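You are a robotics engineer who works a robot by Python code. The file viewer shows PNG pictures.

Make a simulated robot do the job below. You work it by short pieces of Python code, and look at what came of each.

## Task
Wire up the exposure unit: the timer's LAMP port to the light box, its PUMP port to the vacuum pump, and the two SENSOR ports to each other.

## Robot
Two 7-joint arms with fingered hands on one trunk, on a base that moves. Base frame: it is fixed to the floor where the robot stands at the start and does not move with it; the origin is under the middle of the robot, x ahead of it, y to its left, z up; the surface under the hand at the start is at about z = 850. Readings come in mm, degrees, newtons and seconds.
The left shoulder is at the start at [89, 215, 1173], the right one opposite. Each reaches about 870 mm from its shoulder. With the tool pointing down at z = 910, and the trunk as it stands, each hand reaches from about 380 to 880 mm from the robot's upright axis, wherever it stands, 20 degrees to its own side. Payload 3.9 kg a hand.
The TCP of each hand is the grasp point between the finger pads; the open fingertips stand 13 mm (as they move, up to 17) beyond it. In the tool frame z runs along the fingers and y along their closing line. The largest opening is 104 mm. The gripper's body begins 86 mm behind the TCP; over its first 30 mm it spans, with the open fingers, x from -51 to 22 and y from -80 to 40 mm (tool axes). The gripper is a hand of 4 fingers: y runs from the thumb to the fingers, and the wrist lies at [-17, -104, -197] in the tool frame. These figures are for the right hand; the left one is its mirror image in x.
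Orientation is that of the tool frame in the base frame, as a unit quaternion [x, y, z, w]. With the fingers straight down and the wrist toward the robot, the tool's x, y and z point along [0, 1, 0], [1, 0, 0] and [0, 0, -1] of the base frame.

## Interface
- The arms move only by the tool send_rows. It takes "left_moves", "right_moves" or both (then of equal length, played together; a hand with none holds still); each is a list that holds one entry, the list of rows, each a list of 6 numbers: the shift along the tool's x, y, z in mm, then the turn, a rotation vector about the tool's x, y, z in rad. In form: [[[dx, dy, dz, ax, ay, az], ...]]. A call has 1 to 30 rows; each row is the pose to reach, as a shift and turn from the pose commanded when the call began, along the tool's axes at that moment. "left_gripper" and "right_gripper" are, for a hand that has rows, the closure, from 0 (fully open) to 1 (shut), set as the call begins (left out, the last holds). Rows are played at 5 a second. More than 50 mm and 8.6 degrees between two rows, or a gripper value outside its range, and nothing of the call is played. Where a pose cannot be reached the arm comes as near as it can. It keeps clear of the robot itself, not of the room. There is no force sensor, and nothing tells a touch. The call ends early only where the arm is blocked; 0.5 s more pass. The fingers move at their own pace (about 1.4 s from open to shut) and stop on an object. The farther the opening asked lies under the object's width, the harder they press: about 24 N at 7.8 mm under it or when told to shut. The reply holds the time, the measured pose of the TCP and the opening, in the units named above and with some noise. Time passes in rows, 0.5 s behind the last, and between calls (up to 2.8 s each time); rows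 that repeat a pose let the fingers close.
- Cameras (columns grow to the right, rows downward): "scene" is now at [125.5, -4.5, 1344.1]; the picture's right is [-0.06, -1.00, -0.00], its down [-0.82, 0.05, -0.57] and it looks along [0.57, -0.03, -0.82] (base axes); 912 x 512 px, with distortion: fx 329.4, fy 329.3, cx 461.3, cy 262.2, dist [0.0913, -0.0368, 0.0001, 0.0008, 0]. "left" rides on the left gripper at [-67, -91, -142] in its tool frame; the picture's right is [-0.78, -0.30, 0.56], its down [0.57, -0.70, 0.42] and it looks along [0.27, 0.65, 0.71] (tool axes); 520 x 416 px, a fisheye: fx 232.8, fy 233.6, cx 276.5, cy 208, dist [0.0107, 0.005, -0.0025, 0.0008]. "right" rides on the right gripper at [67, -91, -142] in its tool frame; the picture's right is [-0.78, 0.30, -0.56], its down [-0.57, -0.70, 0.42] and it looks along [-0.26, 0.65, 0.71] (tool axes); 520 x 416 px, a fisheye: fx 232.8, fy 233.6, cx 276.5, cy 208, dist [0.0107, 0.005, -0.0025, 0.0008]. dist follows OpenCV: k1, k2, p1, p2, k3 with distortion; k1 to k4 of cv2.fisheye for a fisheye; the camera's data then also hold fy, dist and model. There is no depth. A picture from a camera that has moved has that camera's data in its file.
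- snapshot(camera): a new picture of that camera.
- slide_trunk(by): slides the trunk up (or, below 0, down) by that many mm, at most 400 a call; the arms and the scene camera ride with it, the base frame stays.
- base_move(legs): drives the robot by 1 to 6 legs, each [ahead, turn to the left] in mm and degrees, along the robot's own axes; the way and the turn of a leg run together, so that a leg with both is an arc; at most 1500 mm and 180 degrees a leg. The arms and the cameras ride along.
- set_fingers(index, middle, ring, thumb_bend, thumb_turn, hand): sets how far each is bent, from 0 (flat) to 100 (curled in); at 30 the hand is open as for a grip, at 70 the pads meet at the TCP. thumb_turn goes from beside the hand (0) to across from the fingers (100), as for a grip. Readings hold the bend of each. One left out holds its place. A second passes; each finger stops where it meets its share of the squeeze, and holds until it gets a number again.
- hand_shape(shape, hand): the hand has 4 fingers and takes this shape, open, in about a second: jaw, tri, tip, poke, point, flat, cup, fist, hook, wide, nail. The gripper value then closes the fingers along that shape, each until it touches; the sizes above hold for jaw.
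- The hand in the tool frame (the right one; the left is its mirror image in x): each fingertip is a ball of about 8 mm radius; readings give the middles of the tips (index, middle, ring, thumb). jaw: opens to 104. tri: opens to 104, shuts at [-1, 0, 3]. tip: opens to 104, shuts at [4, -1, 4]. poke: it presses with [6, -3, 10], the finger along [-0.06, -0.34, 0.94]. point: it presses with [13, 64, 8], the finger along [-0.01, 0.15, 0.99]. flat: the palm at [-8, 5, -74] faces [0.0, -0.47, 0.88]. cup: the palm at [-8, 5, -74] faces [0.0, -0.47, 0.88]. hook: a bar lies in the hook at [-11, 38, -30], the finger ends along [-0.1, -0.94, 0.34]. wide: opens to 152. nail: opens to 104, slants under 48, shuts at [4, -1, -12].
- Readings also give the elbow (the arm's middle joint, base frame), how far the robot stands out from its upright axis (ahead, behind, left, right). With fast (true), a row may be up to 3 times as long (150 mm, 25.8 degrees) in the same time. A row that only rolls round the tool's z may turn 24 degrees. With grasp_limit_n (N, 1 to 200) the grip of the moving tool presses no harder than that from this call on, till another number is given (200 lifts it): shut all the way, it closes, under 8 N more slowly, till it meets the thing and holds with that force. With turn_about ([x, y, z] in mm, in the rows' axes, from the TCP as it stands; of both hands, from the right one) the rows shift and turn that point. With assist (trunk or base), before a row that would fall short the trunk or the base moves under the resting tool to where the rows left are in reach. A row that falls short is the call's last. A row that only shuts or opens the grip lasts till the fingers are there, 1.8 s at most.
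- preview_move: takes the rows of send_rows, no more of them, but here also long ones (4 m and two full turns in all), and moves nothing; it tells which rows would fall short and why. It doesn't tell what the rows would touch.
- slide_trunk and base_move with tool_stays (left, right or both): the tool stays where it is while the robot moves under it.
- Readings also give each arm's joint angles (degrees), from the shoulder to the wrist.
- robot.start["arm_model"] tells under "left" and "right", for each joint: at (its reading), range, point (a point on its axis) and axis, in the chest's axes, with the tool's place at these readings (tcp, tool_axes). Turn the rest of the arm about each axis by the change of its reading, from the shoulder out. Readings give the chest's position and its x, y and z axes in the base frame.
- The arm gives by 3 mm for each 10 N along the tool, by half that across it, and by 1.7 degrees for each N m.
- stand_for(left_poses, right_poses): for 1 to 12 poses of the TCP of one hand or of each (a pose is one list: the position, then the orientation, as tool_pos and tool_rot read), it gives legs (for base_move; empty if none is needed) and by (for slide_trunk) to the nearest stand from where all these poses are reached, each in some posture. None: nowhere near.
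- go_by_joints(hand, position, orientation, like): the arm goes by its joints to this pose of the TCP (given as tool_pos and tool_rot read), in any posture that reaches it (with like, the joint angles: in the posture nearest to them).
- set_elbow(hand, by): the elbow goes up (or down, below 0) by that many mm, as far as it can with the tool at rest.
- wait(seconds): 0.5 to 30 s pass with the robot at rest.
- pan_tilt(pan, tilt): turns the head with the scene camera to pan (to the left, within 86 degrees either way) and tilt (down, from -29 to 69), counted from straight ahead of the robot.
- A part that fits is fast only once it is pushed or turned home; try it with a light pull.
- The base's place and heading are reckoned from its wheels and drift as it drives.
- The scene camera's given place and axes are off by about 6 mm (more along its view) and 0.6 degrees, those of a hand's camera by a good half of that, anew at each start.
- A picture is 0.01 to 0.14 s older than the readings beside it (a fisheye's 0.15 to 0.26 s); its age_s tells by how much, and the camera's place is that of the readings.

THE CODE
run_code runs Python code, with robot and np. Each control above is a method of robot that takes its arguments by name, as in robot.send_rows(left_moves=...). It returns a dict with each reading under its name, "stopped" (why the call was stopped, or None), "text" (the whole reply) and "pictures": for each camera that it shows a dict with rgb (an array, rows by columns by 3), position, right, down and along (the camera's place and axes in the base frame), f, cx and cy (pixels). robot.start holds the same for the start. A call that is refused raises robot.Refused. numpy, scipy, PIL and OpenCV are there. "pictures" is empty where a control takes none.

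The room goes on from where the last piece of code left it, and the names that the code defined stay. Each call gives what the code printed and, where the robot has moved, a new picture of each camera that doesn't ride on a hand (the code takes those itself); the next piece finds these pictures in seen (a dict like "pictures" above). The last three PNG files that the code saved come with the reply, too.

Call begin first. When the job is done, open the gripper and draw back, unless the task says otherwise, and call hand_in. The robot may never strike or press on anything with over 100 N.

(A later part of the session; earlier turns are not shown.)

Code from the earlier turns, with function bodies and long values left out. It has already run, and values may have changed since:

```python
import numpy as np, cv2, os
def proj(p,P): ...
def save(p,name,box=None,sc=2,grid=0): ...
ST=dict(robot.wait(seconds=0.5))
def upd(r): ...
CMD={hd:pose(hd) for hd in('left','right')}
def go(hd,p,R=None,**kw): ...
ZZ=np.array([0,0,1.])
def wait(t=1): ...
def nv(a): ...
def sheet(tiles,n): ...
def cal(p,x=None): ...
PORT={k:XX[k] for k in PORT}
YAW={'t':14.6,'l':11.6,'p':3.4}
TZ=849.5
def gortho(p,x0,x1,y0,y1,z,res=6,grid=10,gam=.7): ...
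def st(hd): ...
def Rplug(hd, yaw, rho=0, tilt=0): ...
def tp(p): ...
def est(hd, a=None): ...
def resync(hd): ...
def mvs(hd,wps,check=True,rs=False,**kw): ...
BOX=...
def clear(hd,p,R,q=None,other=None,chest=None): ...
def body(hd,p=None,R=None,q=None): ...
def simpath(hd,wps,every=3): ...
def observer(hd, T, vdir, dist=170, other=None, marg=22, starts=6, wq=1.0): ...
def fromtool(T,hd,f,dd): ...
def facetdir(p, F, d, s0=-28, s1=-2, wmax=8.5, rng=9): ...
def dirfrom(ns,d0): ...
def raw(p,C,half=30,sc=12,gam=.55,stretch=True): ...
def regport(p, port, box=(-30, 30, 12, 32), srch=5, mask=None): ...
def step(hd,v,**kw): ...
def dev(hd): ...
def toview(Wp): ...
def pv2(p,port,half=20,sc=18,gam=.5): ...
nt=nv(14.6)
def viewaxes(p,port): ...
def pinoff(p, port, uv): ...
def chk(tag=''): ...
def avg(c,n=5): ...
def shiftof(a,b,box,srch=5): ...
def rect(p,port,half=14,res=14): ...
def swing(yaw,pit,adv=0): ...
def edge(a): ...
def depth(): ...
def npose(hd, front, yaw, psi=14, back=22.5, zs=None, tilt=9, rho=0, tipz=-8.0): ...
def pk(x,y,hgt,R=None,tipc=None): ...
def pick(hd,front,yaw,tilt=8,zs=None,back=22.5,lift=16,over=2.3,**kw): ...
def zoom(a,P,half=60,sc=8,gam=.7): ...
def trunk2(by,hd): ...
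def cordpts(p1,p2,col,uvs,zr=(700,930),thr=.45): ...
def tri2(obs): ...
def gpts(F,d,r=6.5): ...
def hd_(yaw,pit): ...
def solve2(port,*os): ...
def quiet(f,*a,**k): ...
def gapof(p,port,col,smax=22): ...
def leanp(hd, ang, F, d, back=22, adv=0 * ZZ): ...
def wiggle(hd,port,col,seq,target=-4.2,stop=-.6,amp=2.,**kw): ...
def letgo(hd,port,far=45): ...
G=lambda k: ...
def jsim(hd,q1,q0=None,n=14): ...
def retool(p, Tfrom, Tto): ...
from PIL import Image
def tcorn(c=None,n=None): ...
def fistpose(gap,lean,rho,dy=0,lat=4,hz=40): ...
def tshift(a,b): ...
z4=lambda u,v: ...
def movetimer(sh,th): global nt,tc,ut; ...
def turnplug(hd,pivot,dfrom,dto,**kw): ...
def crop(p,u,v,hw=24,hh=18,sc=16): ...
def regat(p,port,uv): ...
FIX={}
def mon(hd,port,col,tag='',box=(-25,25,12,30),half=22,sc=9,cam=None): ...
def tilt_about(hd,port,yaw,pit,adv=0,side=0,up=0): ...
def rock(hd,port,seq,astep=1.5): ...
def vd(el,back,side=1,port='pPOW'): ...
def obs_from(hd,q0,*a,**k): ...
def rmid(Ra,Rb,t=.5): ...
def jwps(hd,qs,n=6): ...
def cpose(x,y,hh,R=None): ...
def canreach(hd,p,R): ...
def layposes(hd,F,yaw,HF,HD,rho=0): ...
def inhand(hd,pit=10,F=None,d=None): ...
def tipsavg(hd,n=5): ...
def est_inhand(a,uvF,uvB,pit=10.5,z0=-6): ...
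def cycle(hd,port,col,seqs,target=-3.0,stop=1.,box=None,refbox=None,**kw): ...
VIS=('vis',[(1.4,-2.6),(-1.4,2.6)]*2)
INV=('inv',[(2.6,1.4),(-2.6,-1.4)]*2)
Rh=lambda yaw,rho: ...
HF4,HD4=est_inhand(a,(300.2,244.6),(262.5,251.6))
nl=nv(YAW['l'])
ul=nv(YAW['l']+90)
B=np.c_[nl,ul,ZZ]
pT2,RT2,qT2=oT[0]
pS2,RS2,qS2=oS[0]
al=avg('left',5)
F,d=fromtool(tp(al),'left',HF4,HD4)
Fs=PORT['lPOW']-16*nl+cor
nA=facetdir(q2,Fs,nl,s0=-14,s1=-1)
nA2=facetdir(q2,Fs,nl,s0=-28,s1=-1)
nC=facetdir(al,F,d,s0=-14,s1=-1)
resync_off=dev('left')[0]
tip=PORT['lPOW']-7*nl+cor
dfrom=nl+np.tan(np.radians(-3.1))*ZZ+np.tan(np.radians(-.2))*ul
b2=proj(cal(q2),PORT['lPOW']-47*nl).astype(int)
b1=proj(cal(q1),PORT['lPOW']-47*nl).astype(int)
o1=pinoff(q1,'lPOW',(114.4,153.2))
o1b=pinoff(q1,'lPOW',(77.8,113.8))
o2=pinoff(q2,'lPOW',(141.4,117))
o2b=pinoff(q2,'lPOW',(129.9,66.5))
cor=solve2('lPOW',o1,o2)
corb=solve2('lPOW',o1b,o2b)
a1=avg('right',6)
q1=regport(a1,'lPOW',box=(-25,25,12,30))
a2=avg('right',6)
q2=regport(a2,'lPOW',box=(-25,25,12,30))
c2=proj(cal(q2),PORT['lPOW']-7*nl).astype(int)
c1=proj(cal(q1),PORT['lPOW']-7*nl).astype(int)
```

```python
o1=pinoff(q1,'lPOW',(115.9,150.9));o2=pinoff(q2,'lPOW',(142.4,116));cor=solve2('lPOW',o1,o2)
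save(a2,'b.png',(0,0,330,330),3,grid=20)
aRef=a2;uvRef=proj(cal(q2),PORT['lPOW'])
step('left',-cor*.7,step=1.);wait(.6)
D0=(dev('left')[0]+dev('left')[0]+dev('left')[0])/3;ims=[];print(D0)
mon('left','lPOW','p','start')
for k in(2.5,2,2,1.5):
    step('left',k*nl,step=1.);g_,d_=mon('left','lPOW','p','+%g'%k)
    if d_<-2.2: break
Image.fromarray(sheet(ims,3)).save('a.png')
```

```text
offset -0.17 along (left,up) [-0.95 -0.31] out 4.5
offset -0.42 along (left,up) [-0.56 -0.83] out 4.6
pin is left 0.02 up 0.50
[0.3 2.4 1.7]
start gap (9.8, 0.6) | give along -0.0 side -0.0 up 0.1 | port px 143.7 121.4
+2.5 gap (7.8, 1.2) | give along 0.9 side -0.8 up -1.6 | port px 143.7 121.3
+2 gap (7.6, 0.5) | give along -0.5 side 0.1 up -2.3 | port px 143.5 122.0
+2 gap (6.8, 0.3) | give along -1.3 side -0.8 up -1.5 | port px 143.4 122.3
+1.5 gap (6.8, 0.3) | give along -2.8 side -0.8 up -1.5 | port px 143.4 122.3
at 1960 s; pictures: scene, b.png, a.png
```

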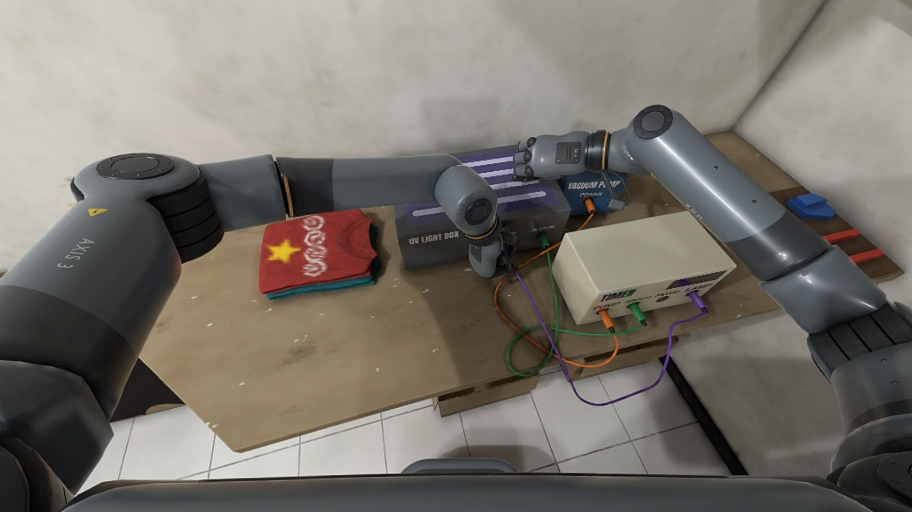

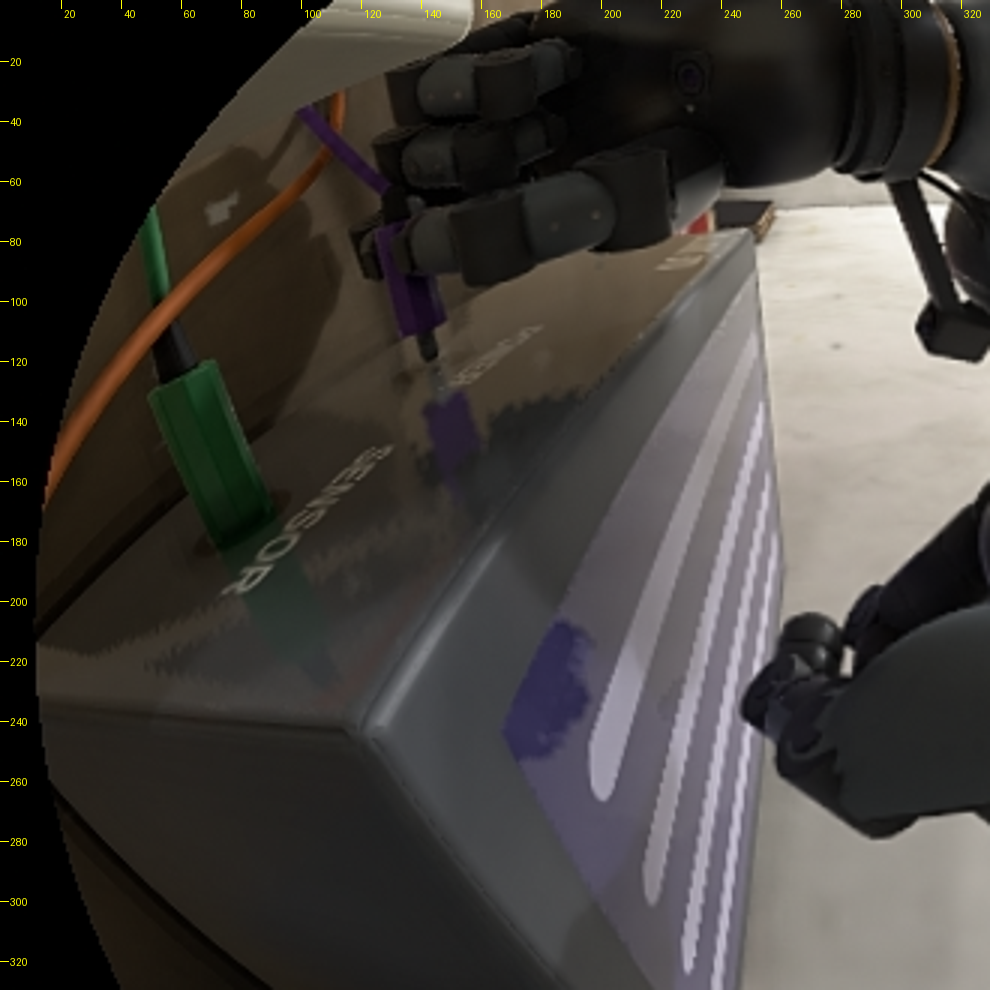

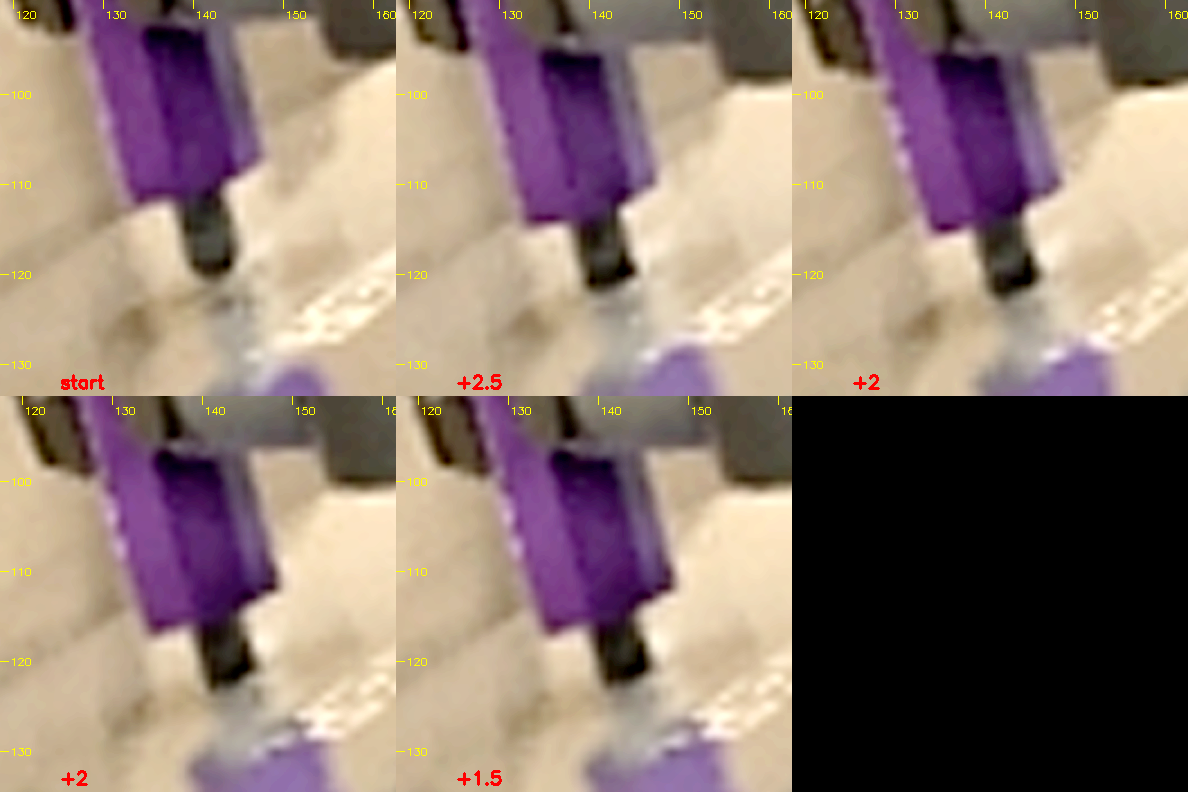

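```python
FIX['lPOW']=(aRef,tuple(uvRef),(66,140,136,205))
go('left',CMD['left'][0],hold=3,grip=1.0,grasp_limit_n=22,verbose=False);ims=[]
step('left',[0,0,.8],step=.8)
mon('left','lPOW','p','grip22')
g_,d_=cycle('left','lPOW','p',[INV,VIS,INV,VIS,INV],target=-3.5,stop=1.0)
Image.fromarray(sheet(ims,3)).save('a.png');st('left')
T_=est('left');c=clear('left',*T_);print({k:(int(v.argmin()),round(float(v.min()),1)) for k,v in c.items() if v.min()<25},np.round(c['light'],1))
```

```text
grip22 gap (7.1, 0.2) | give along -2.6 side -0.6 up -2.0 | port px 143.2 122.8
inv gap (5.5, 0.3) | give along -2.1 side -0.7 up -2.0 | port px 143.2 122.4
vis gap (5.0, 0.2) | give along -1.4 side -0.1 up -1.5 | port px 143.4 122.8
inv gap (4.0, 0.2) | give along -2.1 side -0.6 up -0.7 | port px 143.2 122.9
vis gap (3.3, 0.2) | give along -3.0 side -0.2 up -1.5 | port px 143.6 123.3
inv gap (1.6, -0.0) | give along -3.2 side 0.1 up -1.7 | port px 143.2 122.9
left [ 525.9 -105.   891.7] w 6.6 [[-8.0, 8.8, -12.4], [10.9, -1.6, -56.6], [29.5, -4.0, -63.6], [-0.2, -12.0, -12.9]] [75.0, 100.0, 100.0, 50.0, 100.0]
{'light': (7, 3.3), 'table': (4, 9.3), 'cords': (3, 2.8)} [76.6 40.7 18.5 25.1 32.1 48.1 16.3  3.3  5.5  9.2 18.  48.4 53.5]
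at 1986 s; pictures: scene, a.png
```

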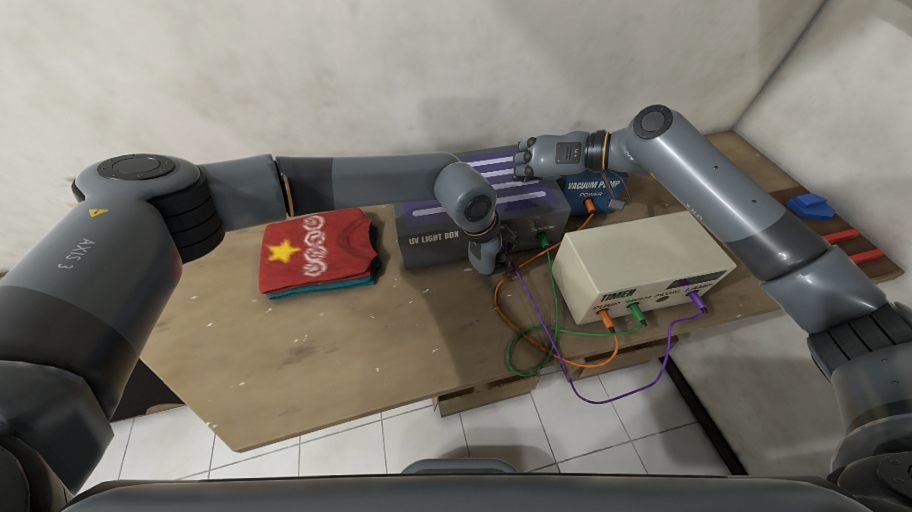

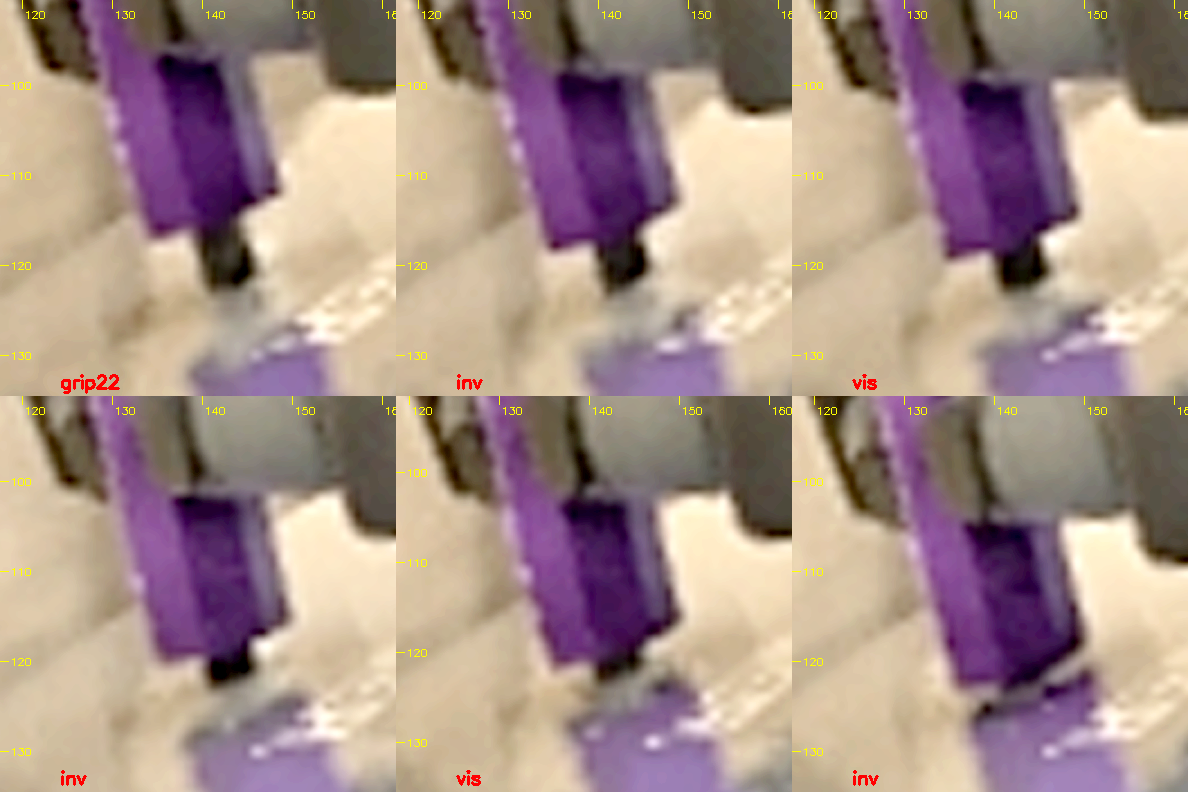

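```python
ims=[]
g_,d_=cycle('left','lPOW','p',[VIS,INV,VIS,INV],target=-3.8,stop=-9)
Image.fromarray(sheet(ims,2)).save('a.png');st('left')
a4=avg('right',5);save(a4,'b.png',(100,40,260,170),6,grid=20)
```

```text
vis gap (0.9, -0.2) | give along -2.8 side 0.1 up -0.7 | port px 143.2 122.9
inv gap (-1.8, -0.0) | give along -2.7 side -0.6 up -1.9 | port px 143.4 123.1
vis gap (-1.8, -0.3) | give along -3.2 side 0.2 up -0.7 | port px 143.4 123.3
inv gap (-1.6, -0.2) | give along -3.9 side -0.9 up -1.0 | port px 143.2 123.6
left [ 528.5 -105.   893.6] w 6.1 [[-8.0, 8.8, -12.4], [10.9, -1.6, -56.6], [29.5, -4.0, -63.6], [-0.3, -13.6, -13.3]] [75.0, 100.0, 100.0, 50.0, 100.0]
at 2004 s; pictures: scene, a.png, b.png
```

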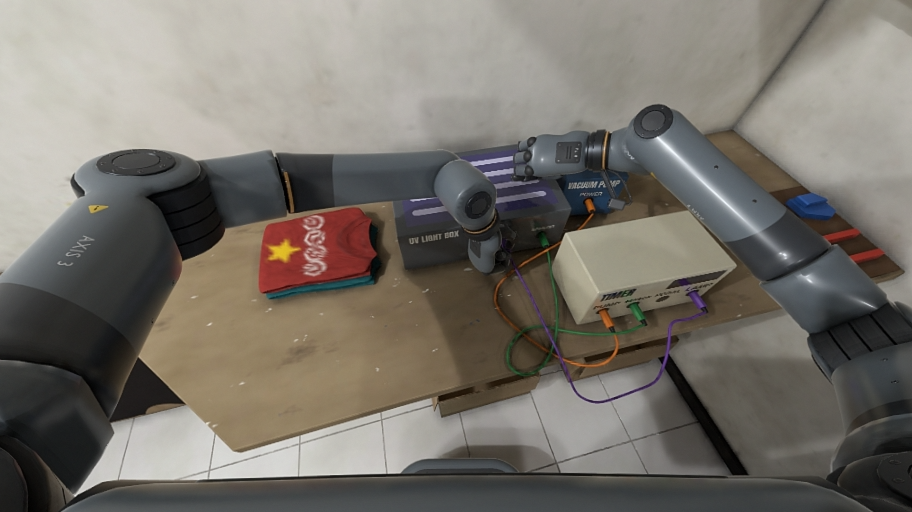

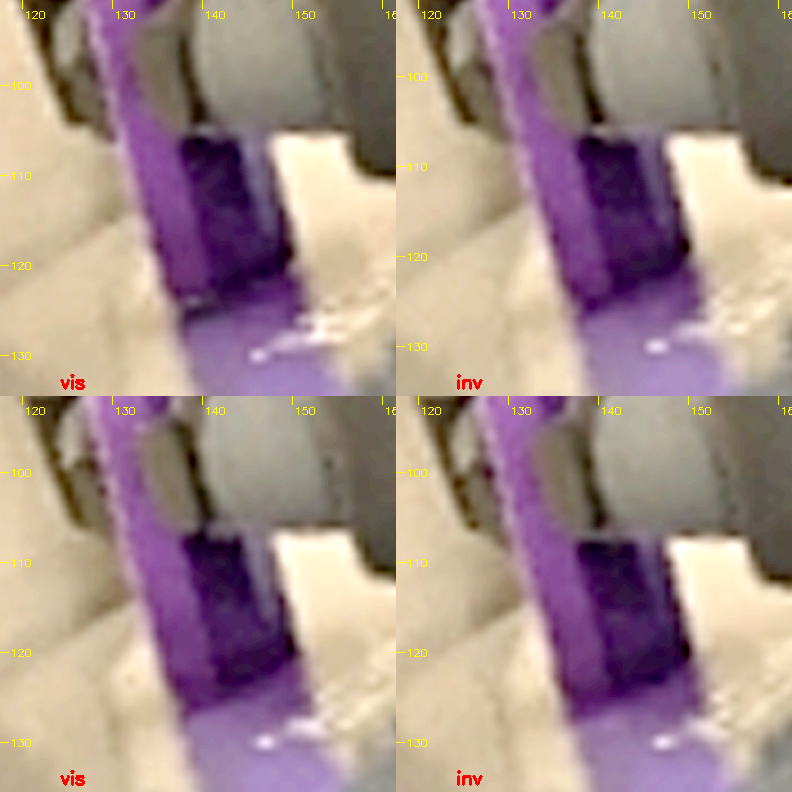

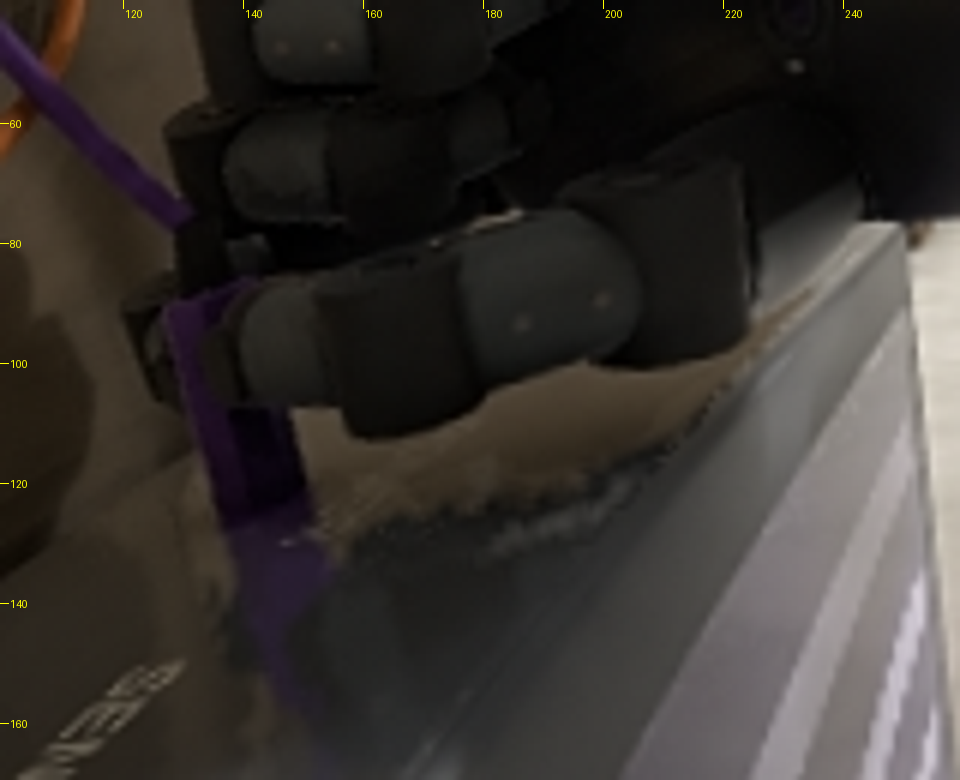

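```python
ims=[]
step('left',1.0*nl,step=.8);rock('left','lPOW',[(1.5,1.5),(-1.5,-1.5),(1.5,-1.5),(-1.5,1.5)]);g_,d_=mon('left','lPOW','p','push')
step('left',d_*nl,step=.8);g_,d_=mon('left','lPOW','p','eased')
step('left',-(2.0-d_)*nl,step=.8);g_,d_=mon('left','lPOW','p','pull')
step('left',-.8*nl,step=.8);g_,d_=mon('left','lPOW','p','pull2')
step('left',(d_+4.0)*nl,step=1.);rock('left','lPOW',[(1.2,0),(-1.2,0),(0,1.2),(0,-1.2)]);g_,d_=mon('left','lPOW','p','press')
step('left',(d_+.5)*nl,step=.8);g_,d_=mon('left','lPOW','p','eased')
Image.fromarray(sheet(ims,3)).save('a.png');st('left')
```

```text
push gap (-1.5, 0.1) | give along -4.9 side -1.0 up -1.3 | port px 143.2 124.6
eased gap (-1.9, -0.2) | give along -2.1 side 0.3 up -1.7 | port px 143.1 122.4
pull gap (-2.8, -0.1) | give along 2.3 side -0.2 up -1.9 | port px 143.6 120.4
pull2 gap (-2.7, -0.1) | give along 3.1 side -0.1 up -1.9 | port px 143.7 120.6
press gap (-2.1, -0.1) | give along -2.8 side -0.2 up -1.6 | port px 143.7 121.9
eased gap (-1.7, -0.3) | give along -0.5 side -0.6 up -1.7 | port px 143.2 122.3
left [ 527.9 -105.4  891.3] w 6.7 [[-8.0, 9.1, -12.1], [11.1, -1.9, -57.9], [30.1, -4.2, -65.8], [-1.6, -13.3, -12.9]] [75.0, 100.0, 100.0, 50.0, 100.0]
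at 2021 s; pictures: scene, a.png
```

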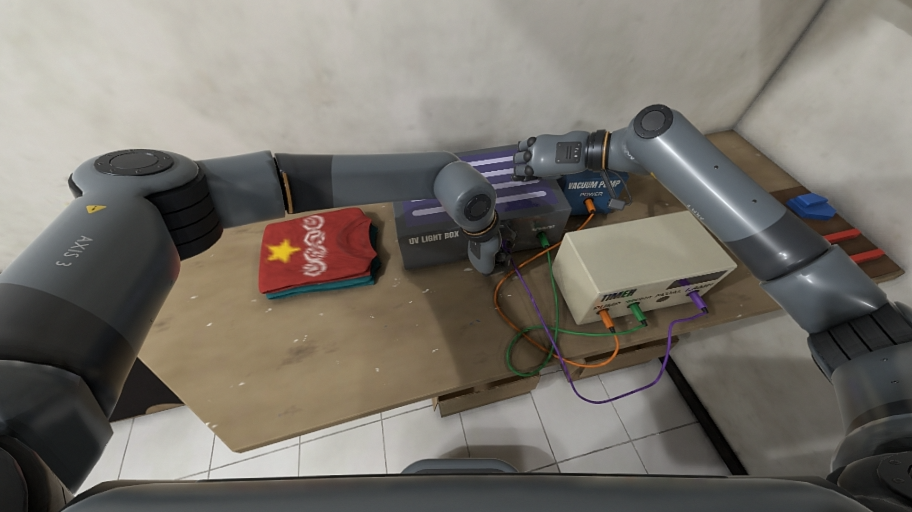

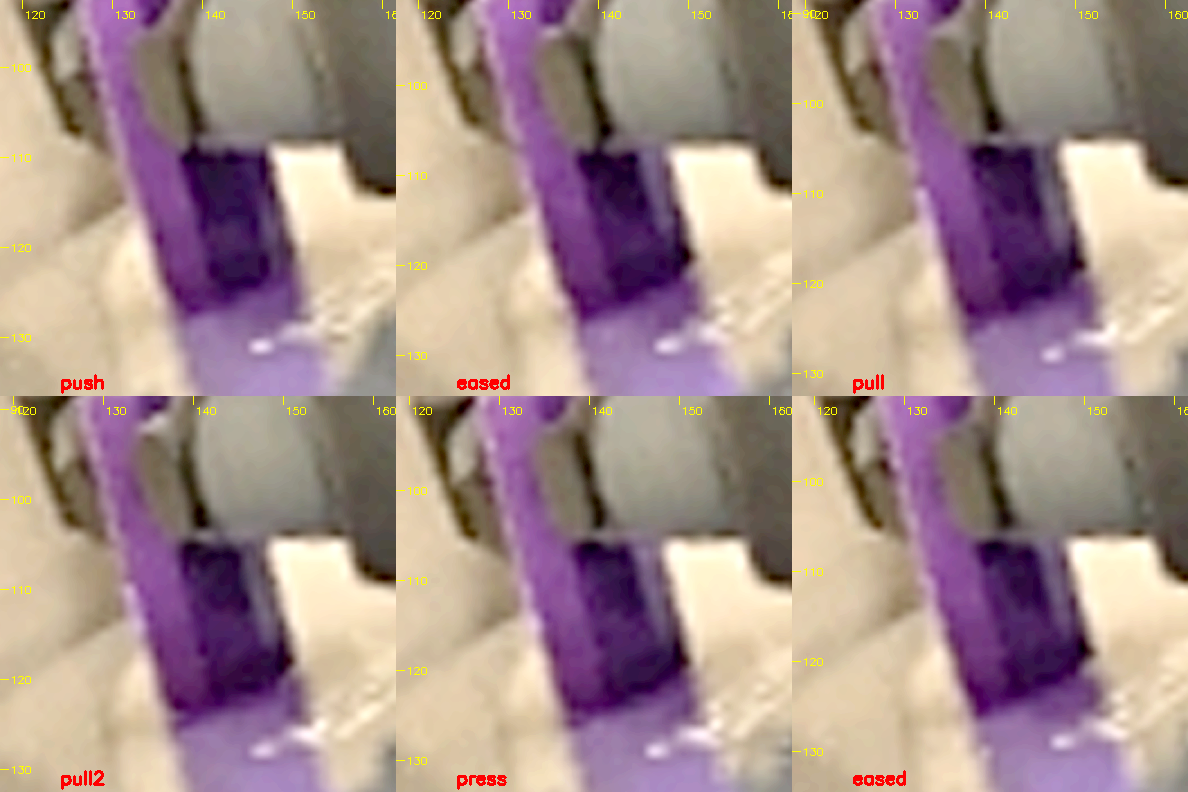

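```python
ims=[]
go('left',CMD['left'][0],hold=5,grip=.8,verbose=False);mon('left','lPOW','p','open');st('left')
p,R=CMD['left']
for dv in(0*nl,-2*nl-15*R[:,2],-4*nl-45*R[:,2],-10*nl-80*R[:,2]):
    c=clear('left',p+dv,R,other=body('right'));print({k:(int(v.argmin()),round(float(v.min()),1)) for k,v in c.items() if v.min()<25})
go('left',p-2*nl-15*R[:,2],step=3,verbose=False);mon('left','lPOW','p','out15')
go('left',p-5*nl-45*R[:,2],step=6,verbose=False);mon('left','lPOW','p','out45')
Image.fromarray(sheet(ims,3)).save('a.png')
a4=avg('right',5);save(a4,'b.png',(20,20,260,220),4,grid=20)
```

```text
open gap (-1.9, 0.2) | give along -0.3 side -0.7 up -1.9 | port px 143.6 121.8
left [ 528.1 -105.5  891.1] w 21.1 [[-8.2, 16.4, -12.4], [10.8, -4.3, -45.6], [30.4, -7.3, -53.9], [-1.1, -18.8, -13.3]] [72.0, 93.0, 95.0, 50.0, 100.0]
{'light': (7, 0.9), 'table': (4, 9.4), 'cords': (3, 5.3)}
{'light': (7, 6.3), 'table': (4, 17.7), 'cords': (3, 4.7)}
{'light': (8, 16.4), 'cords': (5, 4.0)}
{'cords': (5, 8.8)}
out15 gap (-1.9, -0.1) | give along -0.5 side -0.5 up -2.7 | port px 143.6 121.8
out45 gap (-1.9, -0.4) | give along 0.8 side -1.8 up -0.8 | port px 143.4 121.9
at 2028 s; pictures: scene, a.png, b.png
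```

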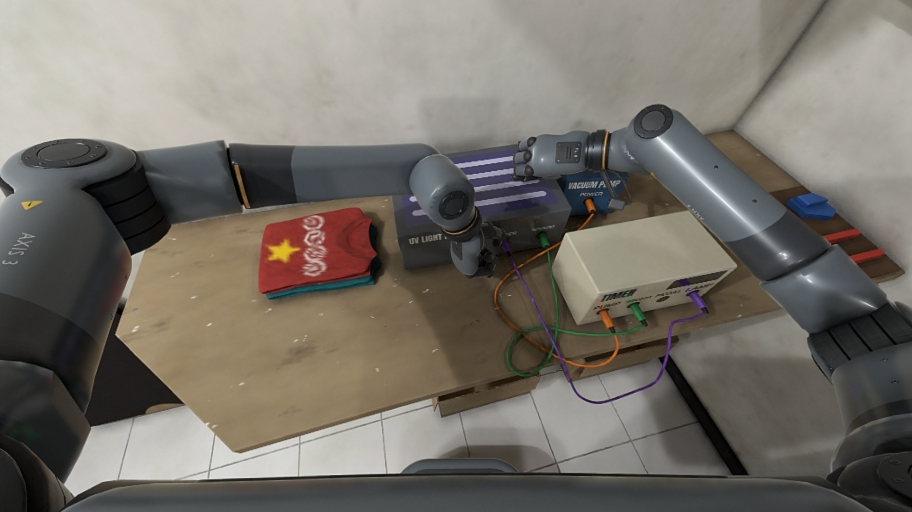

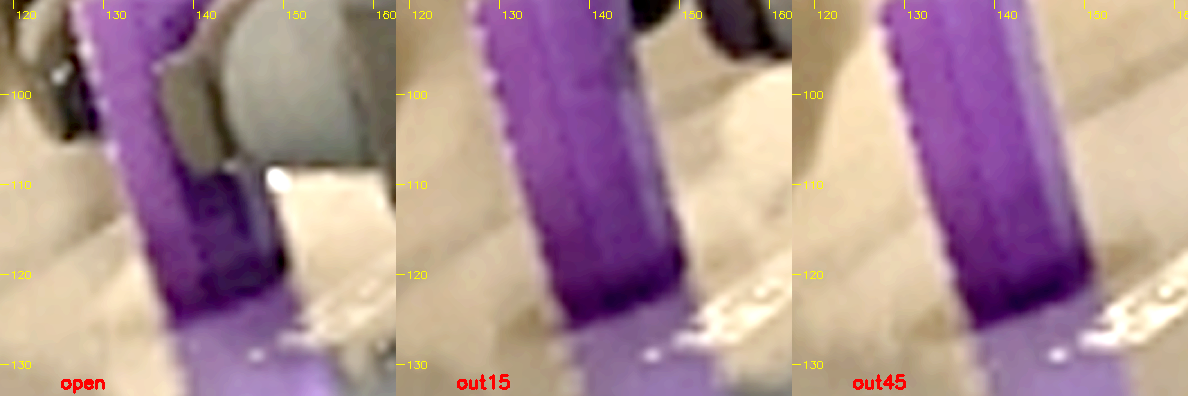

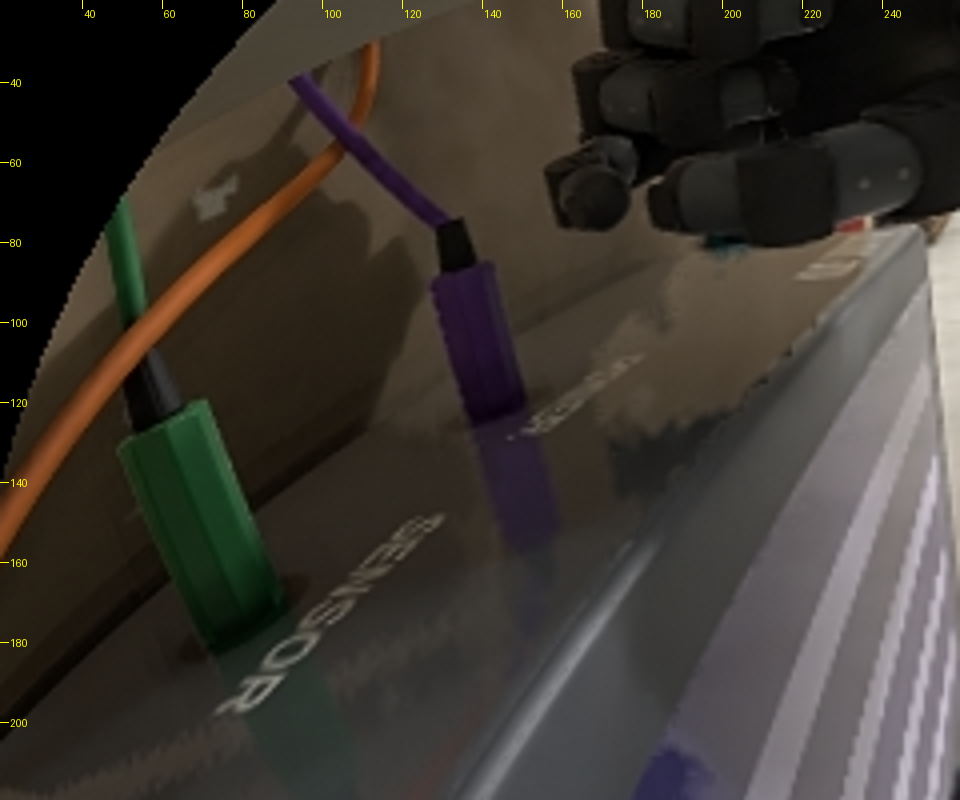

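```python
p,R=CMD['left']
mvs('left',[(p-10*nl-40*R[:,2]+[0,0,25],R),([440,80,1050],R),([400,300,1130],R)],step=22)
mvs('right',[(pS2+[0,0,35],RS2),(pT2+[0,-30,70],RT2)],step=15,astep=5)
BOX['cords']=(np.array([365.,-250,880]),np.eye(3),np.array([110.,220,50]))
print('pump');oP=observer('right',PORT['pPOW']-8*nv(YAW['p']),vd(80,6,-1,'pPOW'),dist=230,marg=45,starts=3)
print('timer');oM=observer('right',(PORT['tSENS']+PORT['tPED'])/2-8*nt,vd(85,5,-1,'tSENS'),dist=230,marg=45,starts=4)
```

```text
left at [ 399.3  300.7 1129.4] err [-0.7  0.7 -0.6] 0.31 w 21.1 q [ 70.4 128.2 -75.5 121.6 -48.8  74.  -53.6] el [18.5, 478.6, 1357.4]
right at [ 661.3 -109.4 1066.9] err [-0.9  1.2 -1.1] 0.31 w 0.2 q [ 59.5  58.7 -49.5 106.1  75.9 -56.5 -46.9] el [296.3, -416.4, 1191.2]
pump
0.7 [ 70.  55. -68.  58.  69. -77.  -7.] tcp [ 686. -437.  987.] uv [141. 105.] dist 230 [-0.09 -0.18  0.98] ('cyl', 3, 45)
2.3 [  49.   65.  -43.  101.   90.  -54. -147.] tcp [ 696. -181. 1048.] uv [194.  57.] dist 236 [-0.1  -0.18  0.98] ('cyl', 8, 45)
4.3 [  52.   61.  -41.   97.   93.  -62. -136.] tcp [ 697. -183. 1053.] uv [155.  81.] dist 244 [-0.1  -0.16  0.98] ('cyl', 9, 43)
timer
3.4 [  44.   96.  -46.  136.  125.  -94. -114.] tcp [ 320. -274.  990.] uv [155. 330.] dist 238 [-0.06 -0.11  0.99] ('timer', 8, 44)
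3.9 [  5.  78.  -2. 133.  78. -67. -70.] tcp [ 515. -297. 1036.] uv [120. 131.] dist 246 [-0.07 -0.11  0.99] ('timer', 6, 44)
3.9 [ 49. 107. -55. 135.  91. -41. -63.] tcp [ 518. -305. 1036.] uv [118. 135.] dist 247 [-0.07 -0.11  0.99] ('timer', 10, 44)
at 2035 s; pictures: scene
```

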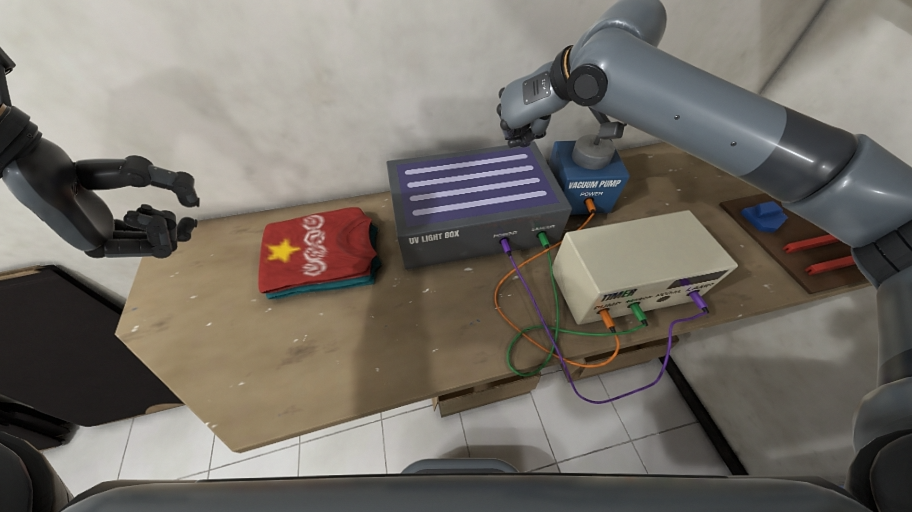

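```python
pp,Rp_,_=oP[0];R0_=CMD['right'][1]
wps=[([630,-200,1120],rmid(R0_,Rp_,.2)),([610,-380,1100],rmid(R0_,Rp_,.8)),(pp+[-15,-5,50],Rp_),(pp+[0,0,5],Rp_)]
w_=simpath('right',wps,every=4)
if w_[2]>30:
    mvs('right',wps,step=22,astep=5);wait(1);aP=avg('right',6)
    pm,Rm,_=oM[2]
    wps=[(pp+[-30,0,80],Rp_),([560,-350,1080],rmid(Rp_,Rm,.6)),(pm+[0,0,5],Rm)]
    w_=simpath('right',wps,every=4)
    if w_[2]>30:
        mvs('right',wps,step=22,astep=5);wait(1);aM=avg('right',6)
        Image.fromarray(sheet([raw(aP,PORT['pPOW']-12*nv(YAW['p']),half=32,sc=8)]+[raw(aM,PORT[k]-12*nt,half=32,sc=8) for k in('tPUMP','tSENS','tLAMP')],2)).save('a.png');save(aM,'b.png')
```

```text
[ 654. -133. 1081.] 0.0 [ 63.  65. -53. 108.  78. -55. -42.] el [ 286. -431. 1219.] ('cyl', 9, 97)
[ 627. -226. 1117.] 0.0 [ 70.  79. -58. 113.  83. -61. -27.] el [ 245. -462. 1275.] ('cyl', 10, 85)
[ 616. -329. 1106.] 0.0 [ 79.  83. -71. 107.  82. -69.  -9.] el [ 233. -464. 1301.] ('cyl', 6, 76)
[ 641. -411. 1068.] 0.0 [ 81.  74. -80.  86.  81. -75.  -3.] el [ 270. -441. 1291.] ('cyl', 4, 55)
[ 686. -437.  992.] 0.0 [ 75.  57. -77.  59.  75. -74.  -6.] el [ 324. -389. 1235.] ('cyl', 3, 46)
worst ('cyl', 3, 46)
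right at [ 686.6 -435.2  993.9] err [0.2 1.8 2. ] 0.35 w 0.2 q [ 66.6  53.3 -59.4  58.   63.3 -80.6  -8.9] el [323.3, -386.8, 1199.4]
[ 676. -437. 1017.] 0.0 [ 74.  60. -74.  64.  74. -78.  -5.] el [ 314. -403. 1243.] ('cyl', 3, 53)
[ 629. -412. 1071.] 0.0 [ 80.  78. -78.  92.  80. -74.  -7.] el [ 255. -452. 1292.] ('cyl', 4, 54)
[ 574. -362. 1078.] 0.0 [ 62.  92. -59. 118.  79. -66. -24.] el [ 183. -490. 1286.] ('shelf', 15, 75)
[ 535. -323. 1057.] 0.0 [ 18.  90. -15. 129.  80. -63. -50.] el [ 133. -508. 1232.] ('timer', 10, 65)
[ 518. -305. 1041.] 0.0 [  6.  89.  -5. 133.  84. -58. -64.] el [ 112. -511. 1224.] ('timer', 10, 49)
worst ('timer', 10, 49)
right at [ 516.  -307.8 1042.8] err [-1.8 -2.5  1.9] 0.53 w 0.2 q [ 41.6 108.3 -45.3 135.4  93.7 -42.  -65. ] el [108.1, -495.1, 1317.1]
at 2047 s; pictures: scene, a.png, b.png
```

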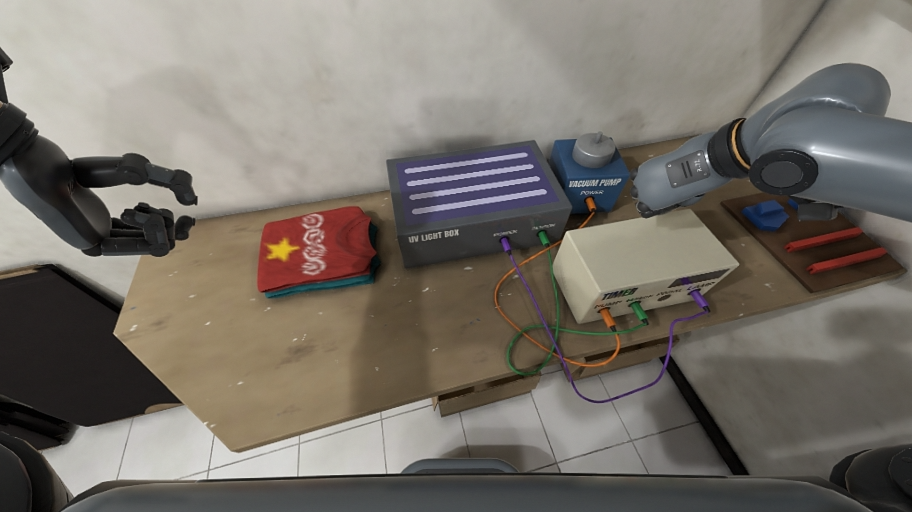

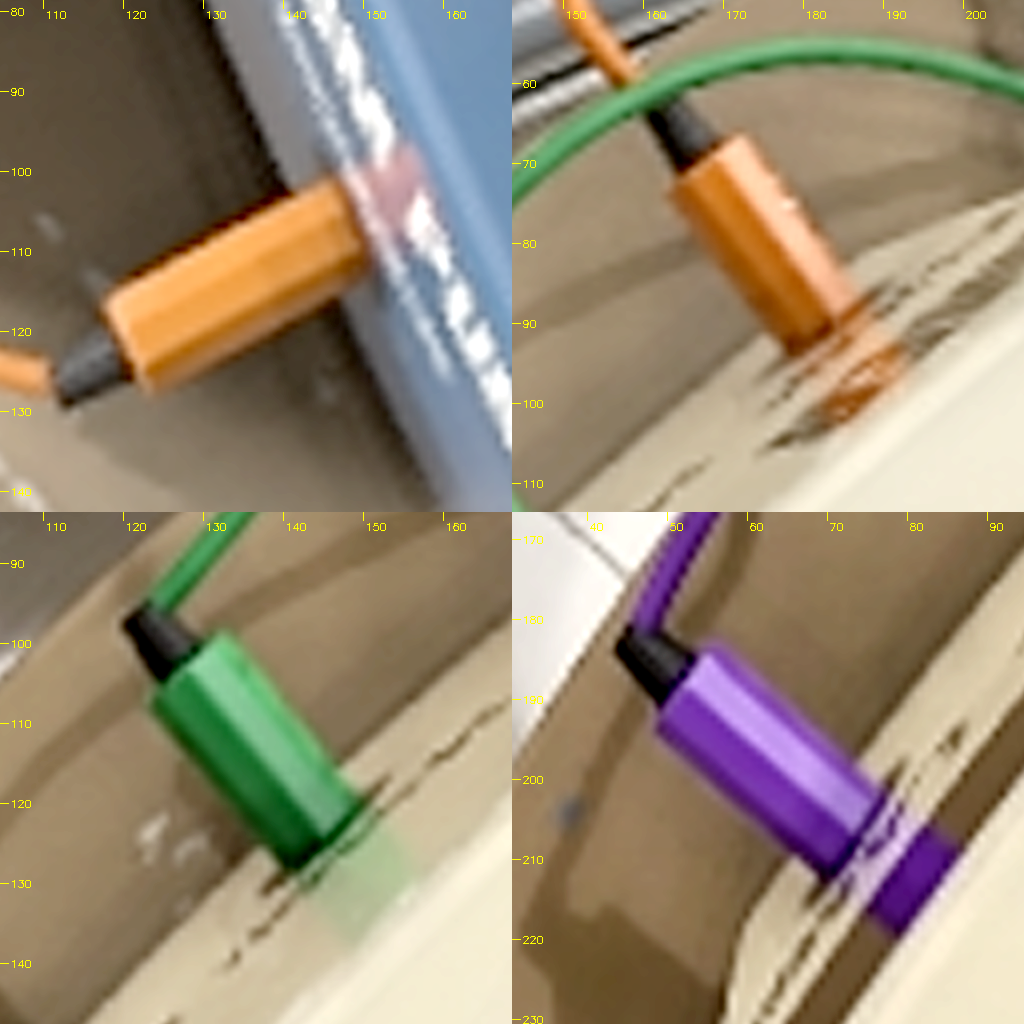

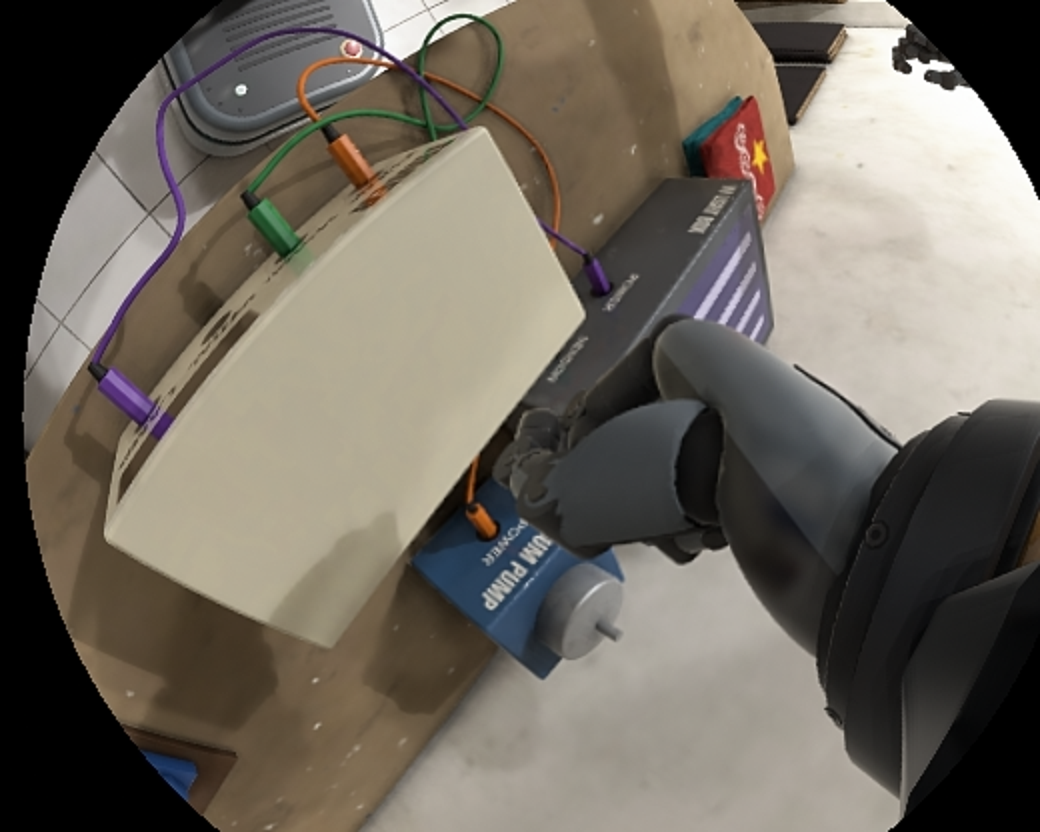

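```python
R0_=CMD['right'][1]
wps=[([520,-320,1110],R0_),([480,-360,1130],rmid(R0_,Rplug('right',100,-10,0),.8))]
w_=simpath('right',wps,every=3)
if w_[2]>25: mvs('right',wps,step=20,astep=5)
for hd in('left','right'):
    upd(robot.hand_shape(shape='jaw',hand=hd));resync(hd);go(hd,CMD[hd][0],hold=4,grip=0.0,verbose=False);st(hd)
wait(3);s=avg('scene',4);save(s,'a.png',(380,110,912,430),2.4)
s0=dict(robot.start['pictures']['scene']);s0['cam']='scene'
Image.fromarray(np.vstack([gortho(x,250,850,-880,450,TZ,res=.9,grid=100) for x in(s0,s)])).save('b.png')
for nm,z in(('timer top',971),('light top',961)): pass
print(ST['robot x, y, heading'])
```

```text
[ 519. -310. 1064.] 0.0 [  7.  95.  -2. 132.  91. -57. -66.] el [ 109. -510. 1254.] ('timer', 10, 72)
[ 516. -324. 1112.] 0.0 [ -1.  98.  13. 129.  99. -59. -62.] el [  98. -509. 1270.] ('fan', 15, 70)
[ 504. -336. 1118.] 0.0 [-12.  91.  25. 130.  94. -60. -40.] el [  78. -513. 1238.] ('fan', 15, 60)
[ 492. -348. 1124.] 0.0 [-16.  84.  31. 132.  87. -63. -18.] el [  61. -513. 1206.] ('fan', 15, 57)
[ 480. -360. 1130.] 0.0 [-19.  78.  35. 135.  80. -65.   4.] el [  44. -509. 1180.] ('fan', 15, 61)
worst ('fan', 15, 57)
right at [ 478.3 -361.4 1131.8] err [-1.7 -1.4  1.8] 0.26 w 0.2 q [ 42.1 136.6 -43.4 137.7 115.7 -23.3  -4.9] el [13.6, -435.8, 1406.5]
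left [ 399.   301.6 1129.9] w 95.2 [[-12.6, 58.6, 3.3], [10.9, 60.6, 3.8], [35.0, 59.8, 0.7], [0.0, -60.4, 0.3]] [30.0, 30.0, 30.0, 34.0, 98.0]
right [ 478.5 -361.4 1131.5] w 103.2 [[11.6, 58.8, 2.3], [-11.2, 59.5, 4.3], [-35.5, 58.7, 0.8], [1.3, -60.4, 1.3]] [30.0, 30.0, 30.0, 34.0, 97.0]
[-0.1, -5.3, -0.1]
at 2061 s; pictures: scene, a.png, b.png
```

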